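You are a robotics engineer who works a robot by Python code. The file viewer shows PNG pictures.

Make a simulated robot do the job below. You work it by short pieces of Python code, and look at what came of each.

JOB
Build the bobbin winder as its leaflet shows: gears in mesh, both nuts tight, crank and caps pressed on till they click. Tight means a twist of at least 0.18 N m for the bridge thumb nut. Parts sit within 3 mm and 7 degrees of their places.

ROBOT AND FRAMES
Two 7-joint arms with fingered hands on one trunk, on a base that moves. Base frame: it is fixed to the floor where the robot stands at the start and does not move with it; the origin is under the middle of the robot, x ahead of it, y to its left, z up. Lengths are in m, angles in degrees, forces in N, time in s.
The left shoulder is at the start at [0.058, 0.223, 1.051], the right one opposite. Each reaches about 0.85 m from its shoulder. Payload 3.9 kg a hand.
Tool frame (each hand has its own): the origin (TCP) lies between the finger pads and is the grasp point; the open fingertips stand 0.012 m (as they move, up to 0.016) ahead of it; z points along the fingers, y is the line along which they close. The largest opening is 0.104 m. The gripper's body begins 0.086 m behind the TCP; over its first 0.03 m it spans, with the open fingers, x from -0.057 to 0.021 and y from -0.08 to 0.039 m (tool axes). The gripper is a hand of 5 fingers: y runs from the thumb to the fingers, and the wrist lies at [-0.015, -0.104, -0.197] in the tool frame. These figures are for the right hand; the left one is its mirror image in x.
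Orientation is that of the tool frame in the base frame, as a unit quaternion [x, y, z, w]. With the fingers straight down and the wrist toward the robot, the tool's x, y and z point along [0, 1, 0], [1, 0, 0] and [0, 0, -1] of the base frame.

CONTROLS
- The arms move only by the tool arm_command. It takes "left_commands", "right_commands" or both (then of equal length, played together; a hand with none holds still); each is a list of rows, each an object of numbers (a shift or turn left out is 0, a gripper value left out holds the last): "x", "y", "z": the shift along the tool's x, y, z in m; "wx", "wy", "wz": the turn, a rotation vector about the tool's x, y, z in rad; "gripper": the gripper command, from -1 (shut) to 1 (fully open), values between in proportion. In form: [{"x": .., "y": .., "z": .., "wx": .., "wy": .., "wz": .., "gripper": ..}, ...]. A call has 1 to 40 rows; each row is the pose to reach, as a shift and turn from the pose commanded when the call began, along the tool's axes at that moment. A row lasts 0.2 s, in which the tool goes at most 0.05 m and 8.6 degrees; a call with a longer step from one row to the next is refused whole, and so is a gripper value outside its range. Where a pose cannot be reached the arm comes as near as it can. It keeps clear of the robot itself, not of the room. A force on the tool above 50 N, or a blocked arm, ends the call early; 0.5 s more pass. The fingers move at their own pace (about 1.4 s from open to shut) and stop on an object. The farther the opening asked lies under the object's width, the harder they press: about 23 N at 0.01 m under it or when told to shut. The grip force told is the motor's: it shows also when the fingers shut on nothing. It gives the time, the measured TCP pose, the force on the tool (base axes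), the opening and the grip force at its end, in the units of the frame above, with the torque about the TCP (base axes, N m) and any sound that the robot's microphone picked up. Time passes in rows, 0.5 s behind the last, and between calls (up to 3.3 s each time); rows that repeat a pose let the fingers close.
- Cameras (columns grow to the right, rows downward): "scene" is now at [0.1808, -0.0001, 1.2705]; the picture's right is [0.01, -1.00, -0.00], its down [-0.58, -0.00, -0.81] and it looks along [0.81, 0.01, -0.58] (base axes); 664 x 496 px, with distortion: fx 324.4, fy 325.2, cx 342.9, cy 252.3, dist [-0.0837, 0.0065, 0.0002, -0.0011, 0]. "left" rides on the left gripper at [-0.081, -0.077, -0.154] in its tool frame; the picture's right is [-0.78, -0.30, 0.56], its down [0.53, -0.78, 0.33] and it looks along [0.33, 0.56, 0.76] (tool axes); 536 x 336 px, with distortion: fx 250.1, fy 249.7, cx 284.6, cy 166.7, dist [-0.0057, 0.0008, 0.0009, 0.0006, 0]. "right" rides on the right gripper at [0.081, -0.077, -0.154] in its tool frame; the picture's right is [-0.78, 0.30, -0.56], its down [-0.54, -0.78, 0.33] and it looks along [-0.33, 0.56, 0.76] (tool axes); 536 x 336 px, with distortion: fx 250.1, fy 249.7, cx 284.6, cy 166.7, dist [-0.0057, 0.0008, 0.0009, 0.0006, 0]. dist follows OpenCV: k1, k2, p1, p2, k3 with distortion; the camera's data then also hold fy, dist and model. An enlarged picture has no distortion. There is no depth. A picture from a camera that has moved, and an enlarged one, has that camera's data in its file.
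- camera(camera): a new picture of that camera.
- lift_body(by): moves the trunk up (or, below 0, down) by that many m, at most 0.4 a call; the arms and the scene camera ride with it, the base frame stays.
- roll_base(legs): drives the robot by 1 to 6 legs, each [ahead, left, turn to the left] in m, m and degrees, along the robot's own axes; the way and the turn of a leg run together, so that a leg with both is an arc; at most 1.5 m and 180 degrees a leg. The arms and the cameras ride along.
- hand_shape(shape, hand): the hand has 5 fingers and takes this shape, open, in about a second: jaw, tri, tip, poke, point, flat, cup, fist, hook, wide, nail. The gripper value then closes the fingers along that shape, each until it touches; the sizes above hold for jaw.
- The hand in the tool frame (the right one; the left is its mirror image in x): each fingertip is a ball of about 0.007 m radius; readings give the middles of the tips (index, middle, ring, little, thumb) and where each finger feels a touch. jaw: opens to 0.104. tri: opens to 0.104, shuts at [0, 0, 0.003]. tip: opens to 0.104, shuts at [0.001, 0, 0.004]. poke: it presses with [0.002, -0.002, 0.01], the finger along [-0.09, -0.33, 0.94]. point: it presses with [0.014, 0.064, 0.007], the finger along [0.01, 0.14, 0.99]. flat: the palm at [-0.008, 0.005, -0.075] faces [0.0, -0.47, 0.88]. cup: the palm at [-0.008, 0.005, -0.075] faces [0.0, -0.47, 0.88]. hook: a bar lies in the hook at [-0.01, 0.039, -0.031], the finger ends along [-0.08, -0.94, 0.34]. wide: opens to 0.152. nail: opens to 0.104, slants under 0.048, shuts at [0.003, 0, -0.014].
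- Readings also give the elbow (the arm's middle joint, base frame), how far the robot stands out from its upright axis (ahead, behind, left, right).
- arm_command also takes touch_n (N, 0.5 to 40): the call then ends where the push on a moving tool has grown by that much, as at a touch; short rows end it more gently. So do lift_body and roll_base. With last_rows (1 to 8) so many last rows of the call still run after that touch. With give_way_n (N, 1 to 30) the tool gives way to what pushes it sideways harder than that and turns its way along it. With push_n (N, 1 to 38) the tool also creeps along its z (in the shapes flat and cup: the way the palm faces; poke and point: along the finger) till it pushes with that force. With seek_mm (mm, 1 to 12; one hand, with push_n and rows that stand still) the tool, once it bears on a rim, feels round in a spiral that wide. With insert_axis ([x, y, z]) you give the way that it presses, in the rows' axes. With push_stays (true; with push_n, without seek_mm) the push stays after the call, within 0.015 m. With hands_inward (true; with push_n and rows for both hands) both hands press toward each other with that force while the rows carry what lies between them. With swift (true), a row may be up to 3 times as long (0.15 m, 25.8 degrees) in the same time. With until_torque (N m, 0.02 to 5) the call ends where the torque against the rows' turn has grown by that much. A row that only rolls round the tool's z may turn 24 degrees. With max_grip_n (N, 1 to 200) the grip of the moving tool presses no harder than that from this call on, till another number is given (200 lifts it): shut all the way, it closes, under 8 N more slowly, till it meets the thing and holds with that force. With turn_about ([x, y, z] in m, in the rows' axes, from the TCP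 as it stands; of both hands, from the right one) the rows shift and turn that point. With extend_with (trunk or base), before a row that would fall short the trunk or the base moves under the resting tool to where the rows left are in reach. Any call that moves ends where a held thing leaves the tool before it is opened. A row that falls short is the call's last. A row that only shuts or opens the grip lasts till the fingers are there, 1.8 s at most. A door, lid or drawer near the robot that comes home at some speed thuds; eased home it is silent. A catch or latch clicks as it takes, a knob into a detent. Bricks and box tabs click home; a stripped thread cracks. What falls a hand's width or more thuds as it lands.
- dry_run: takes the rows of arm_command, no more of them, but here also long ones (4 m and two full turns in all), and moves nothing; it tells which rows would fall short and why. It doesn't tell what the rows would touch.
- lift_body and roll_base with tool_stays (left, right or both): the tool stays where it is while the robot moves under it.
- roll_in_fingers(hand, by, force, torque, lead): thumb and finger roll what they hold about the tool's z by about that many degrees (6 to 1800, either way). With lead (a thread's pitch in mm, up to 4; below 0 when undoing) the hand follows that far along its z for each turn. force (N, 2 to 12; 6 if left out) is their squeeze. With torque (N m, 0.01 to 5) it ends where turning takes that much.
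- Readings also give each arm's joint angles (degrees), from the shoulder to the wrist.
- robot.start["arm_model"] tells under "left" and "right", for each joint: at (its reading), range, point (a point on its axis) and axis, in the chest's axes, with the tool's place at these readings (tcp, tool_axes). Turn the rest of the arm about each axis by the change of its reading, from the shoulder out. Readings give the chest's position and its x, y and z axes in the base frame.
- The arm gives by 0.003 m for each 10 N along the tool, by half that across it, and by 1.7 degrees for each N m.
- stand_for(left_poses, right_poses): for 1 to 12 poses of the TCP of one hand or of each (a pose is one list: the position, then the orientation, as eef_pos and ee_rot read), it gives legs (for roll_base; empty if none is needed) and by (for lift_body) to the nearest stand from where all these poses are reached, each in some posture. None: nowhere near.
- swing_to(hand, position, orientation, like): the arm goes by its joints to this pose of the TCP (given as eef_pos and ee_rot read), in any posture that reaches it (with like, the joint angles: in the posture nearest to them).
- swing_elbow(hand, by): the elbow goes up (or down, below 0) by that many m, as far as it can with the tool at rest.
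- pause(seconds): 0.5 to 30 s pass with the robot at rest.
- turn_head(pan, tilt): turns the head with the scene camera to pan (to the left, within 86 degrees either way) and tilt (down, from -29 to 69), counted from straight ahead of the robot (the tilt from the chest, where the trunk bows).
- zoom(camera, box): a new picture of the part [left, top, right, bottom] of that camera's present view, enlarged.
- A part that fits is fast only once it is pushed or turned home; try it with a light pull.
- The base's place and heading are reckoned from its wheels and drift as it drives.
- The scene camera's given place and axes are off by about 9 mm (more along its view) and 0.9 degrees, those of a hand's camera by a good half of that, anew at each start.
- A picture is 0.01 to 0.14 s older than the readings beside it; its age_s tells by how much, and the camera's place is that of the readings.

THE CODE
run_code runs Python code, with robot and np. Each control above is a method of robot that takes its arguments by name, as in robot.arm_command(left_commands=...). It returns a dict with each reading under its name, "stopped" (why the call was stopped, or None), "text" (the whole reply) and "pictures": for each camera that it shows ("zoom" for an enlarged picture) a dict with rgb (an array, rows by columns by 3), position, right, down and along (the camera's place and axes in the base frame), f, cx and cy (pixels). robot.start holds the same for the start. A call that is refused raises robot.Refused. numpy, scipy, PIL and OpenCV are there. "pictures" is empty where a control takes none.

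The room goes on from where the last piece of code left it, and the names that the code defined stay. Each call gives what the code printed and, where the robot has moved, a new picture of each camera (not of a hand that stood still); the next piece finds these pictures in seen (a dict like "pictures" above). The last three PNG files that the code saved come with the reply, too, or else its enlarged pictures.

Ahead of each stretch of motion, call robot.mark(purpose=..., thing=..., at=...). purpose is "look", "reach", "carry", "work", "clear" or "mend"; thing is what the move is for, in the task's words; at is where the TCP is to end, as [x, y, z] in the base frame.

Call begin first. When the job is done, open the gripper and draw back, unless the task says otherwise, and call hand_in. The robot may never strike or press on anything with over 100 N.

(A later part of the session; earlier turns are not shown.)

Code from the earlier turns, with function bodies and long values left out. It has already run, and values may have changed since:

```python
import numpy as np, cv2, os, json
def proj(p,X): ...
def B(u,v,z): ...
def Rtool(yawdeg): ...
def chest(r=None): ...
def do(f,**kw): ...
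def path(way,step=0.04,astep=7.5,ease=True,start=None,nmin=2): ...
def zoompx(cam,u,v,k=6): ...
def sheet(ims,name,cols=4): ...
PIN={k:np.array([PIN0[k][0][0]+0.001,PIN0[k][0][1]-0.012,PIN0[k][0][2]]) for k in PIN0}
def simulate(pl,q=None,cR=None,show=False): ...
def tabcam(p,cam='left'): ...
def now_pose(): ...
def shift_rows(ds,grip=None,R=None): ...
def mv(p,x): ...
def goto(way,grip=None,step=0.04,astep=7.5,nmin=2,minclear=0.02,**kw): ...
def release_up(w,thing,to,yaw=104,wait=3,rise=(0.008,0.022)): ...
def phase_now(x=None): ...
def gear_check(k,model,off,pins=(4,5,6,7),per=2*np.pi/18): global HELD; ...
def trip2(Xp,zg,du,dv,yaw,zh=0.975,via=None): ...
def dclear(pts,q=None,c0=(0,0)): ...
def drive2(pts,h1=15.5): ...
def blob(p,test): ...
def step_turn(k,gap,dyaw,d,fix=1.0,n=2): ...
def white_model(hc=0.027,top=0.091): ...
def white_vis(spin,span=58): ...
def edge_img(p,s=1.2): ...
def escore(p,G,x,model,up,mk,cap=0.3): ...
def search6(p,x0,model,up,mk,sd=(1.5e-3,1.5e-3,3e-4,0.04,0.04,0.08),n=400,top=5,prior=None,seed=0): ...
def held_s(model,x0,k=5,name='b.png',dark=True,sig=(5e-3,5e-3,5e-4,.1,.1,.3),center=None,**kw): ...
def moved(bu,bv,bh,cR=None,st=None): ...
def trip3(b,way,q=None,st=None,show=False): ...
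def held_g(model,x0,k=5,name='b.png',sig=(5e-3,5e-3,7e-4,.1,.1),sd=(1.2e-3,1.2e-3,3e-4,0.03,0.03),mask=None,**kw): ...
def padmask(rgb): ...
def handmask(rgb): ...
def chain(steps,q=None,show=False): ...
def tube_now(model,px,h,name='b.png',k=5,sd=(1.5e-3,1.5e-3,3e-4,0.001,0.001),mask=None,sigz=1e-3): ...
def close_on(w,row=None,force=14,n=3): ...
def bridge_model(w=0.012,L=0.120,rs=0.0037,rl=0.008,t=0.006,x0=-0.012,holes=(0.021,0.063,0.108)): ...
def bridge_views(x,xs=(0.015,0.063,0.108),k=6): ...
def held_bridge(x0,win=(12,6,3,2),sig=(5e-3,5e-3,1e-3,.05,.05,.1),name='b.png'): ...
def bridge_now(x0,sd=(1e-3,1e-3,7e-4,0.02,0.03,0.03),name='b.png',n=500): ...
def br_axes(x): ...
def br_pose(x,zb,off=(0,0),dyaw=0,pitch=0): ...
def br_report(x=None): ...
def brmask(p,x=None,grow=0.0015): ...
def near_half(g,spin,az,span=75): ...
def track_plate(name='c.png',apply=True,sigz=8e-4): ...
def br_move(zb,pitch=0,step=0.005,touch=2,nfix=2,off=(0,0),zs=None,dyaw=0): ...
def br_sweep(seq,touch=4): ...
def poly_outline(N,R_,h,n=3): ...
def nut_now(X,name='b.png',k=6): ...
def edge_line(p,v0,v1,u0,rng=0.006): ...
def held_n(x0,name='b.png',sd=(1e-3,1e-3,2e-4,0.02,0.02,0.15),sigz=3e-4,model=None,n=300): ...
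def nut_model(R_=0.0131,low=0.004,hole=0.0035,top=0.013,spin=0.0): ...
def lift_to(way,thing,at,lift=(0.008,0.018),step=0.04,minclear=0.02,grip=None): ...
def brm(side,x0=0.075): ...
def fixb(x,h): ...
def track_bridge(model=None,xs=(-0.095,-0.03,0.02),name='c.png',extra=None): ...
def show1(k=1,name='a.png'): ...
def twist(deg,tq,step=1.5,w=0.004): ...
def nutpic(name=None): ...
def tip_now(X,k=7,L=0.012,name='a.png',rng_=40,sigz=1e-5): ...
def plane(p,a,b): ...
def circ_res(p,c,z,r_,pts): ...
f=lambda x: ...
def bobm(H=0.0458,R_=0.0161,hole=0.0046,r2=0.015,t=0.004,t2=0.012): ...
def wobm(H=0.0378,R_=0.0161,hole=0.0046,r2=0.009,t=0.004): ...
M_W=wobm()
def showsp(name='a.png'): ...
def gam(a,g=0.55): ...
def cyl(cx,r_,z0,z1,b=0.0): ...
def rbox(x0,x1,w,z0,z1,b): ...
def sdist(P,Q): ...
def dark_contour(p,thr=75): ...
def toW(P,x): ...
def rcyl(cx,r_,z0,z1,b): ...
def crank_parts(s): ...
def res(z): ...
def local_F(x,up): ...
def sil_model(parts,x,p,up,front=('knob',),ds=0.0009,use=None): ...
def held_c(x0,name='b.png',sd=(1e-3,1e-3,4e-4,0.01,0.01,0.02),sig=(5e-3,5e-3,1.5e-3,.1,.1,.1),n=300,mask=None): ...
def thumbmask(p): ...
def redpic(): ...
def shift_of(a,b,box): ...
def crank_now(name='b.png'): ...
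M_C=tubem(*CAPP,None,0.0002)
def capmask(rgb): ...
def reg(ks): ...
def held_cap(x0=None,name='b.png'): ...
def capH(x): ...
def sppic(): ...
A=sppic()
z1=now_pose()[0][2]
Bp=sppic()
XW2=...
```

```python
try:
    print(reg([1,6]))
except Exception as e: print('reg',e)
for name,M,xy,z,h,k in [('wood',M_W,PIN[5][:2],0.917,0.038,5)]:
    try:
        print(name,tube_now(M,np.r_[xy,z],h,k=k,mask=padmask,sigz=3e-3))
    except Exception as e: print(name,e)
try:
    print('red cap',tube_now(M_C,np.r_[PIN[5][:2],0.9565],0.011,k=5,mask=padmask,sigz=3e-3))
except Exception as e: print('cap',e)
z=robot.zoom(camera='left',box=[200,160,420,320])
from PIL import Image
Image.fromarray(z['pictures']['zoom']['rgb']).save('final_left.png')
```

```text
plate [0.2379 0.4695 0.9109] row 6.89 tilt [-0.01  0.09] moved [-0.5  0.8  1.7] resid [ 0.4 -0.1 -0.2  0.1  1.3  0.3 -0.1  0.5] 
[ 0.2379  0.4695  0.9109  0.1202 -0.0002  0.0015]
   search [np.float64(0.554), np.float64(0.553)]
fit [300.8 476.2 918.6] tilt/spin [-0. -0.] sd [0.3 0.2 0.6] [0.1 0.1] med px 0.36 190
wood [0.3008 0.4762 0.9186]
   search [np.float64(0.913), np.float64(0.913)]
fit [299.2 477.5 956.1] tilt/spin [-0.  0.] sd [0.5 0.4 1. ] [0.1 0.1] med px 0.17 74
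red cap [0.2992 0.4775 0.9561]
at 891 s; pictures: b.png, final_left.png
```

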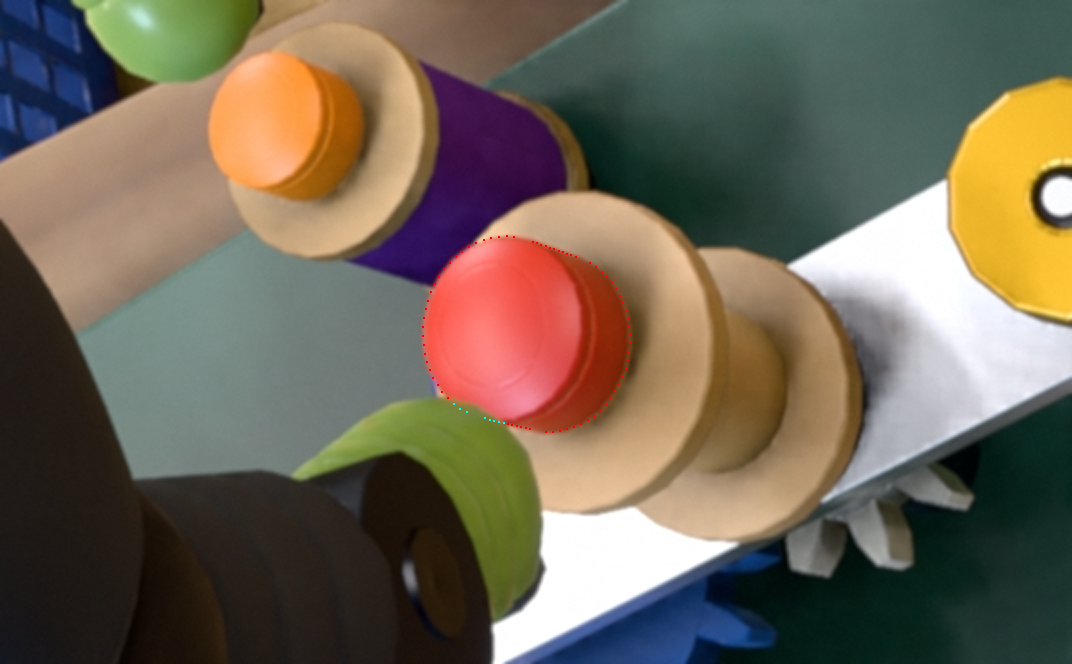

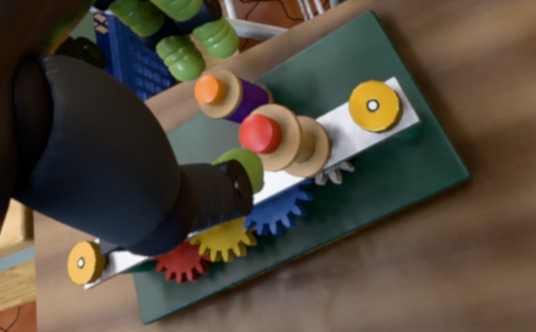

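```python
z=robot.zoom(camera='left',box=[245,225,365,305])
Image.fromarray(z['pictures']['zoom']['rgb']).save('final_gears.png')
st=now_pose()
for to,yaw in [((0.30,0.40,1.04),97),((0.28,0.40,1.04),100),((0.30,0.38,1.03),97),((0.26,0.39,1.03),104),((0.33,0.38,1.04),97),((0.30,0.42,1.05),97),((0.24,0.40,1.04),104)]:
    try:
        pl=path([(np.array(to),yaw)],start=st,step=0.03)
        q,m,mx=simulate(pl); print(to,yaw,q.round(0),m,mx)
    except Exception as e: print(to,e)
```

```text
(0.3, 0.4, 1.04) 97 [ 18. 135. -82. 109.  58. -20. 107.] 0.074 11.0
(0.28, 0.4, 1.04) 100 [ 18. 136. -85. 108.  59. -19. 108.] 0.073 10.9
(0.3, 0.38, 1.03) 97 [ 23. 135. -85. 113.  51. -24. 112.] 0.052 11.7
(0.26, 0.39, 1.03) 104 [ 22. 136. -89. 110.  55. -22. 113.] 0.059 10.8
(0.33, 0.38, 1.04) 97 [ 17. 136. -78. 114.  56. -26. 112.] 0.057 10.7
(0.3, 0.42, 1.05) 97 [ 11. 135. -81. 104.  67. -15. 101.] 0.096 7.7
(0.24, 0.4, 1.04) 104 [ 20. 136. -91. 107.  60. -17. 108.] 0.073 9.4
at 891 s; pictures: final_gears.png
```

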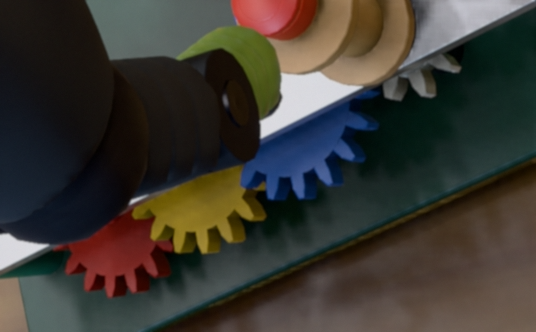

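```python
print({k:np.round(PIN[k],4) for k in (PIN if isinstance(PIN,dict) else range(len(PIN)))})
camT=np.array([-0.081,-0.077,-0.154]);rt=np.array([-0.78,-0.30,0.56]);dn=np.array([0.53,-0.78,0.33]);al=np.array([0.33,0.56,0.76])
def pr(to,yaw,P):
    R=Rtool(yaw);c=np.array(to)+R@camT;d=R.T@(np.array(P)-c)
    return np.round([284.6+250*d@rt/(d@al),166.7+250*d@dn/(d@al)])
pts={'n1':np.r_[PIN[1][:2],0.925],'crank':np.r_[PIN[2][:2],0.93],'knob':np.r_[PIN[2][:2]+0.035*np.array([0.993,0.12]),0.95],'red':np.r_[PIN[5][:2],0.967],'n2':np.r_[PIN[6][:2],0.925]}
print({k:pr((0.315,0.475,1.025),97,v) for k,v in pts.items()})
for to,yaw in [((0.20,0.42,1.04),104),((0.18,0.42,1.04),104),((0.18,0.42,1.04),110),((0.16,0.42,1.04),110),((0.20,0.40,1.05),110),((0.16,0.39,1.04),115),((0.20,0.44,1.04),104),((0.18,0.40,1.05),120)]:
    pl=path([(np.array(to),yaw)],start=st,step=0.035)
    q,m,mx=simulate(pl); print(to,yaw,q.round(0),m,mx,{k:pr(to,yaw,v) for k,v in pts.items()})
```

```text
{1: array([0.1307, 0.4565, 0.9221]), 2: array([0.1754, 0.4619, 0.895 ]), 3: array([0.2171, 0.4669, 0.911 ]), 4: array([0.2588, 0.472 , 0.9109]), 5: array([0.3004, 0.477 , 0.8949]), 6: array([0.3452, 0.4824, 0.9218]), 7: array([0.2518, 0.53  , 0.9209])}
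{'n1': array([216., 291.]), 'crank': array([238., 277.]), 'knob': array([248., 266.]), 'red': array([306., 227.]), 'n2': array([362., 213.])}
(0.2, 0.42, 1.04) 104 [ 18. 135. -96.  99.  68.  -8. 100.] 0.09 6.6 {'n1': array([287., 215.]), 'crank': array([315., 201.]), 'knob': array([334., 184.]), 'red': array([417., 138.]), 'n2': array([473., 134.])}
(0.18, 0.42, 1.04) 104 [ 18. 134. -99.  97.  70.  -5.  97.] 0.09 5.0 {'n1': array([300., 211.]), 'crank': array([330., 196.]), 'knob': array([352., 179.]), 'red': array([442., 129.]), 'n2': array([498., 126.])}
(0.18, 0.42, 1.04) 110 [ 15. 134. -97.  98.  72.  -8. 102.] 0.09 5.7 {'n1': array([303., 206.]), 'crank': array([334., 195.]), 'knob': array([357., 180.]), 'red': array([456., 140.]), 'n2': array([516., 140.])}
(0.16, 0.42, 1.04) 110 [  15.  134. -101.   96.   74.   -4.   99.] 0.09 5.2 {'n1': array([317., 204.]), 'crank': array([350., 192.]), 'knob': array([376., 176.]), 'red': array([486., 132.]), 'n2': array([548., 133.])}
(0.2, 0.4, 1.05) 110 [ 18. 138. -95. 104.  66. -14. 107.] 0.079 8.0 {'n1': array([293., 196.]), 'crank': array([321., 184.]), 'knob': array([340., 170.]), 'red': array([424., 132.]), 'n2': array([480., 132.])}
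(0.16, 0.39, 1.04) 115 [  22.  138. -101.  103.   63.  -14.  110.] 0.066 7.8 {'n1': array([319., 178.]), 'crank': array([353., 167.]), 'knob': array([379., 152.]), 'red': array([489., 111.]), 'n2': array([552., 116.])}
(0.2, 0.44, 1.04) 104 [  5. 131. -94.  94.  86.   1.  90.] 0.106 4.4 {'n1': array([289., 230.]), 'crank': array([318., 217.]), 'knob': array([338., 202.]), 'red': array([425., 158.]), 'n2': array([483., 152.])}
(0.18, 0.4, 1.05) 120 [ 12. 137. -95. 103.  74. -14. 111.] 0.08 7.9 {'n1': array([313., 186.]), 'crank': array([344., 180.]), 'knob': array([368., 169.]), 'red': array([473., 143.]), 'n2': array([537., 150.])}
at 891 s; pictures: none, as the robot has not moved
```

```python
c,Rc=chest()
pl=path([(np.array((0.18,0.42,1.045)),108)],start=now_pose(),step=0.035)
print(simulate(pl,show=True))
```

```text
   [0.302 0.469 1.028] [  1. 128. -77.  92.  86. -10.  87.] [0.28 0.16 1.45] 0.123
   [0.278 0.459 1.031] [  3. 129. -81.  94.  82.  -8.  92.] [0.27 0.15 1.46] 0.117
   [0.254 0.449 1.035] [  6. 131. -86.  95.  78.  -8.  96.] [0.26 0.15 1.46] 0.111
   [0.23  0.44  1.038] [ 10. 132. -90.  96.  76.  -7.  97.] [0.25 0.14 1.47] 0.105
   [0.205 0.43  1.041] [ 12. 133. -94.  97.  74.  -7.  98.] [0.24 0.13 1.47] 0.099
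   [0.188 0.423 1.044] [ 14. 134. -96.  98.  74.  -6.  99.] [0.23 0.13 1.47] 0.095
   [0.18  0.42  1.045] [ 15. 135. -98.  98.  74.  -6.  99.] [0.23 0.12 1.47] 0.093
(array([ 14.5171, 134.6196, -97.7431,  97.8932,  73.6694,  -5.8502,  98.8591]), 0.093, np.float64(4.9))
at 891 s; pictures: none, as the robot has not moved
```

```python
to=np.array((0.18,0.42,1.045))
robot.mark(purpose='clear',thing='bobbin winder',at=list(B(*to)))
r=goto([(to,108)],grip=1.0,step=0.035)
```

```text
plan: rows 7 q [ 15. 135. -98.  98.  74.  -6.  99.] clear 0.093 max dq 4.9
stop None | t 892.3 | p [0.1784 0.4195 1.0425] yaw 107.8 tiltvec [0.1 0.4] | F [0.3 0.4 0.2] Tq [ 0.002 -0.032  0.03 ] | w 0.0974 gf 0.1
   q [18.7, 134.5, -98.6, 98.1, 69.4, -8.1, 100.6] elbow [0.218 0.119 1.472] clear 0.09 chest [ 0.37  -0.327  1.267]
   extra {"left joints allow a turn about the tool's z of": [120.0, -140.0]}
at 892 s; pictures: scene, left
```

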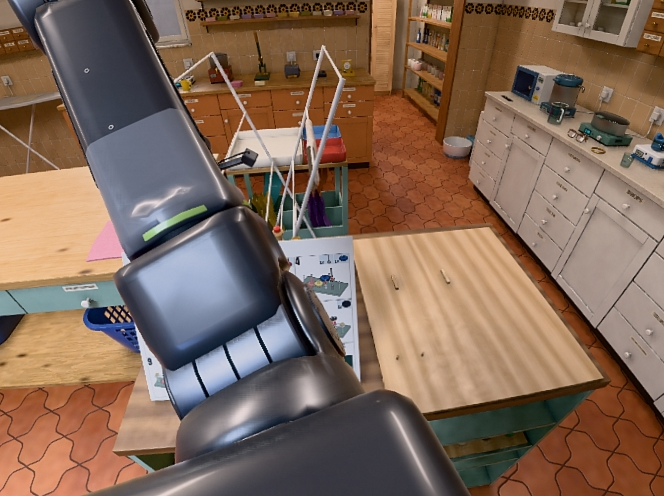

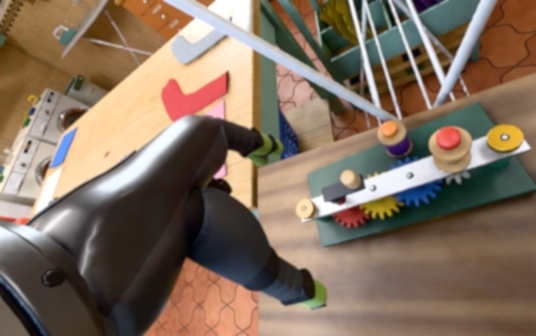

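```python
print(reg([1,3,4,6]))
try: print('crank',crank_now())
except Exception as e: print('crank',e)
for name,M,xy,z,h,k in [('wood',M_W,PIN[5][:2],0.917,0.038,5),('redcap',M_C,PIN[5][:2],0.9565,0.011,5)]:
    try: print(name,tube_now(M,np.r_[xy,z],h,k=k,mask=padmask,sigz=3e-3))
    except Exception as e: print(name,e)
z=robot.zoom(camera='left',box=[285,100,536,257]);Image.fromarray(z['pictures']['zoom']['rgb']).resize((1072,672),Image.LANCZOS).save('f1.png')
z=robot.zoom(camera='left',box=[290,155,420,237]);Image.fromarray(z['pictures']['zoom']['rgb']).resize((1072,672),Image.LANCZOS).save('f2.png')
z=robot.zoom(camera='left',box=[370,112,530,212]);Image.fromarray(z['pictures']['zoom']['rgb']).resize((1072,672),Image.LANCZOS).save('f3.png')
```

```text
plate [0.2388 0.4687 0.9103] row 6.68 tilt [ 0.   -0.02] moved [ 0.8 -0.7 -0.7] resid [-0.2  0.2  0.4 -1.9  0.1  0.9 -0.2 -0.   0.5 -0.4  0.  -0.1] 
[ 0.2388  0.4687  0.9103  0.1166  0.     -0.0004]
   search [np.float64(0.97), np.float64(0.969), np.float64(0.968)]
fit [175.8 462.6 922.4] tilt/spin [0.1 0.3 6.6] sd [0.3 0.2 0.6] [0.4 0.2 0.3] med px 0.31 221
crank [0.1758 0.4626 0.9224 0.0019 0.0047 0.1159]
   search [np.float64(0.618), np.float64(0.618)]
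fit [302.  475.9 916.4] tilt/spin [-0.  0.] sd [0.1 0.2 0.5] [0.1 0.1] med px 0.3 172
wood [0.302  0.4759 0.9164]
   search [np.float64(0.982), np.float64(0.982)]
fit [301.5 476.3 956.8] tilt/spin [ 0. -0.] sd [0.1 0.4 0.9] [0.1 0.1] med px 0.26 82
redcap [0.3015 0.4763 0.9568]
at 904 s; pictures: f1.png, f2.png, f3.png
```

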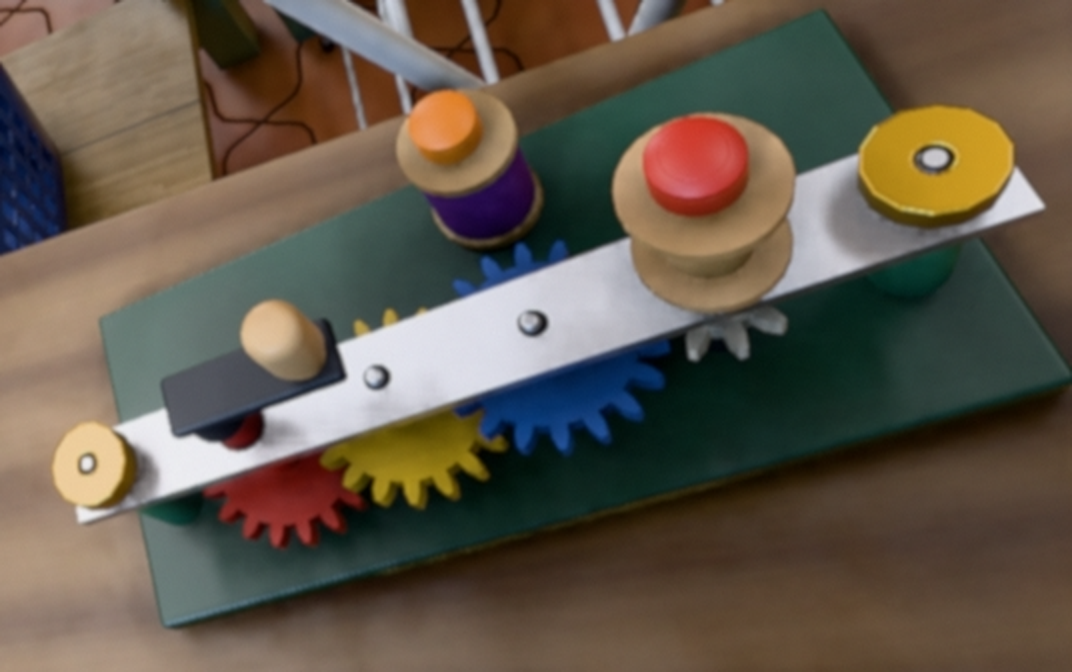

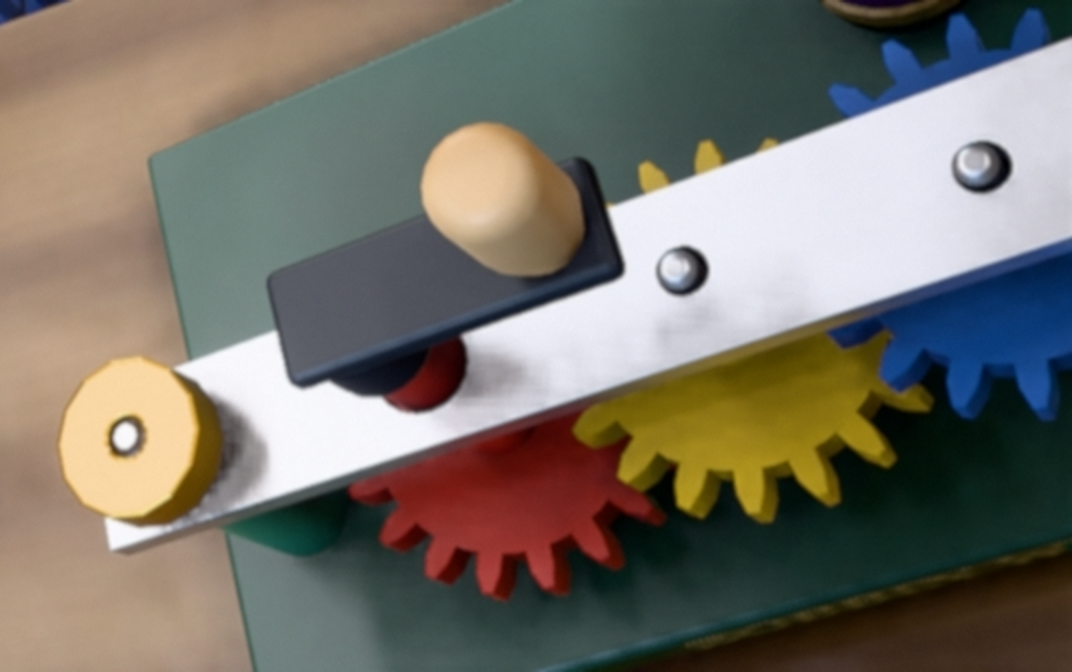

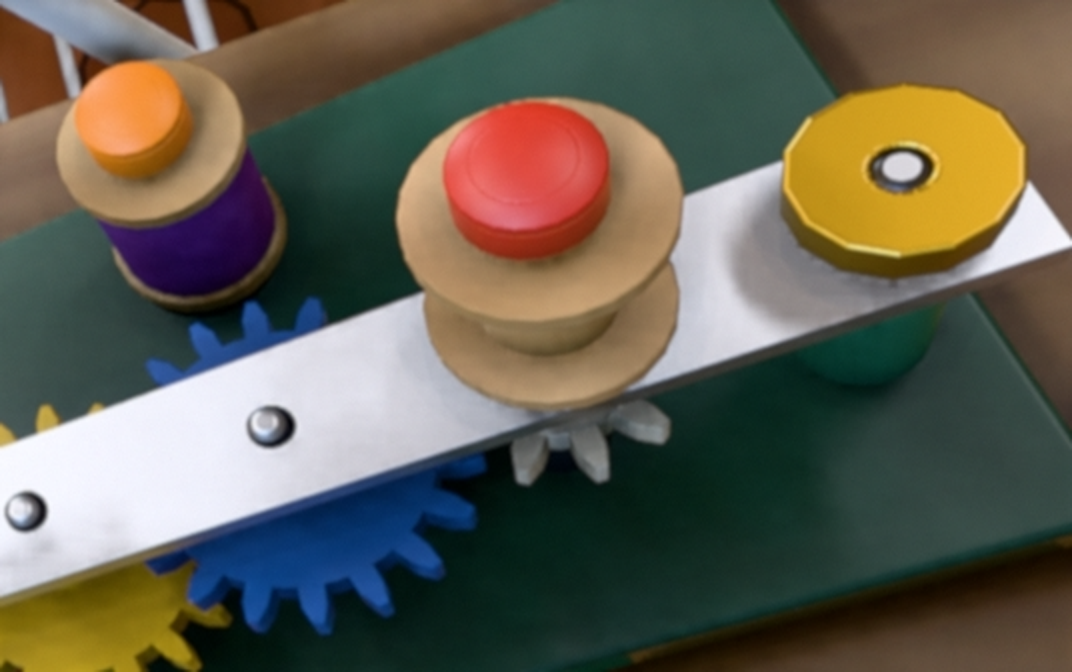

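Request:
hand_in()

```text
Handed in.
```

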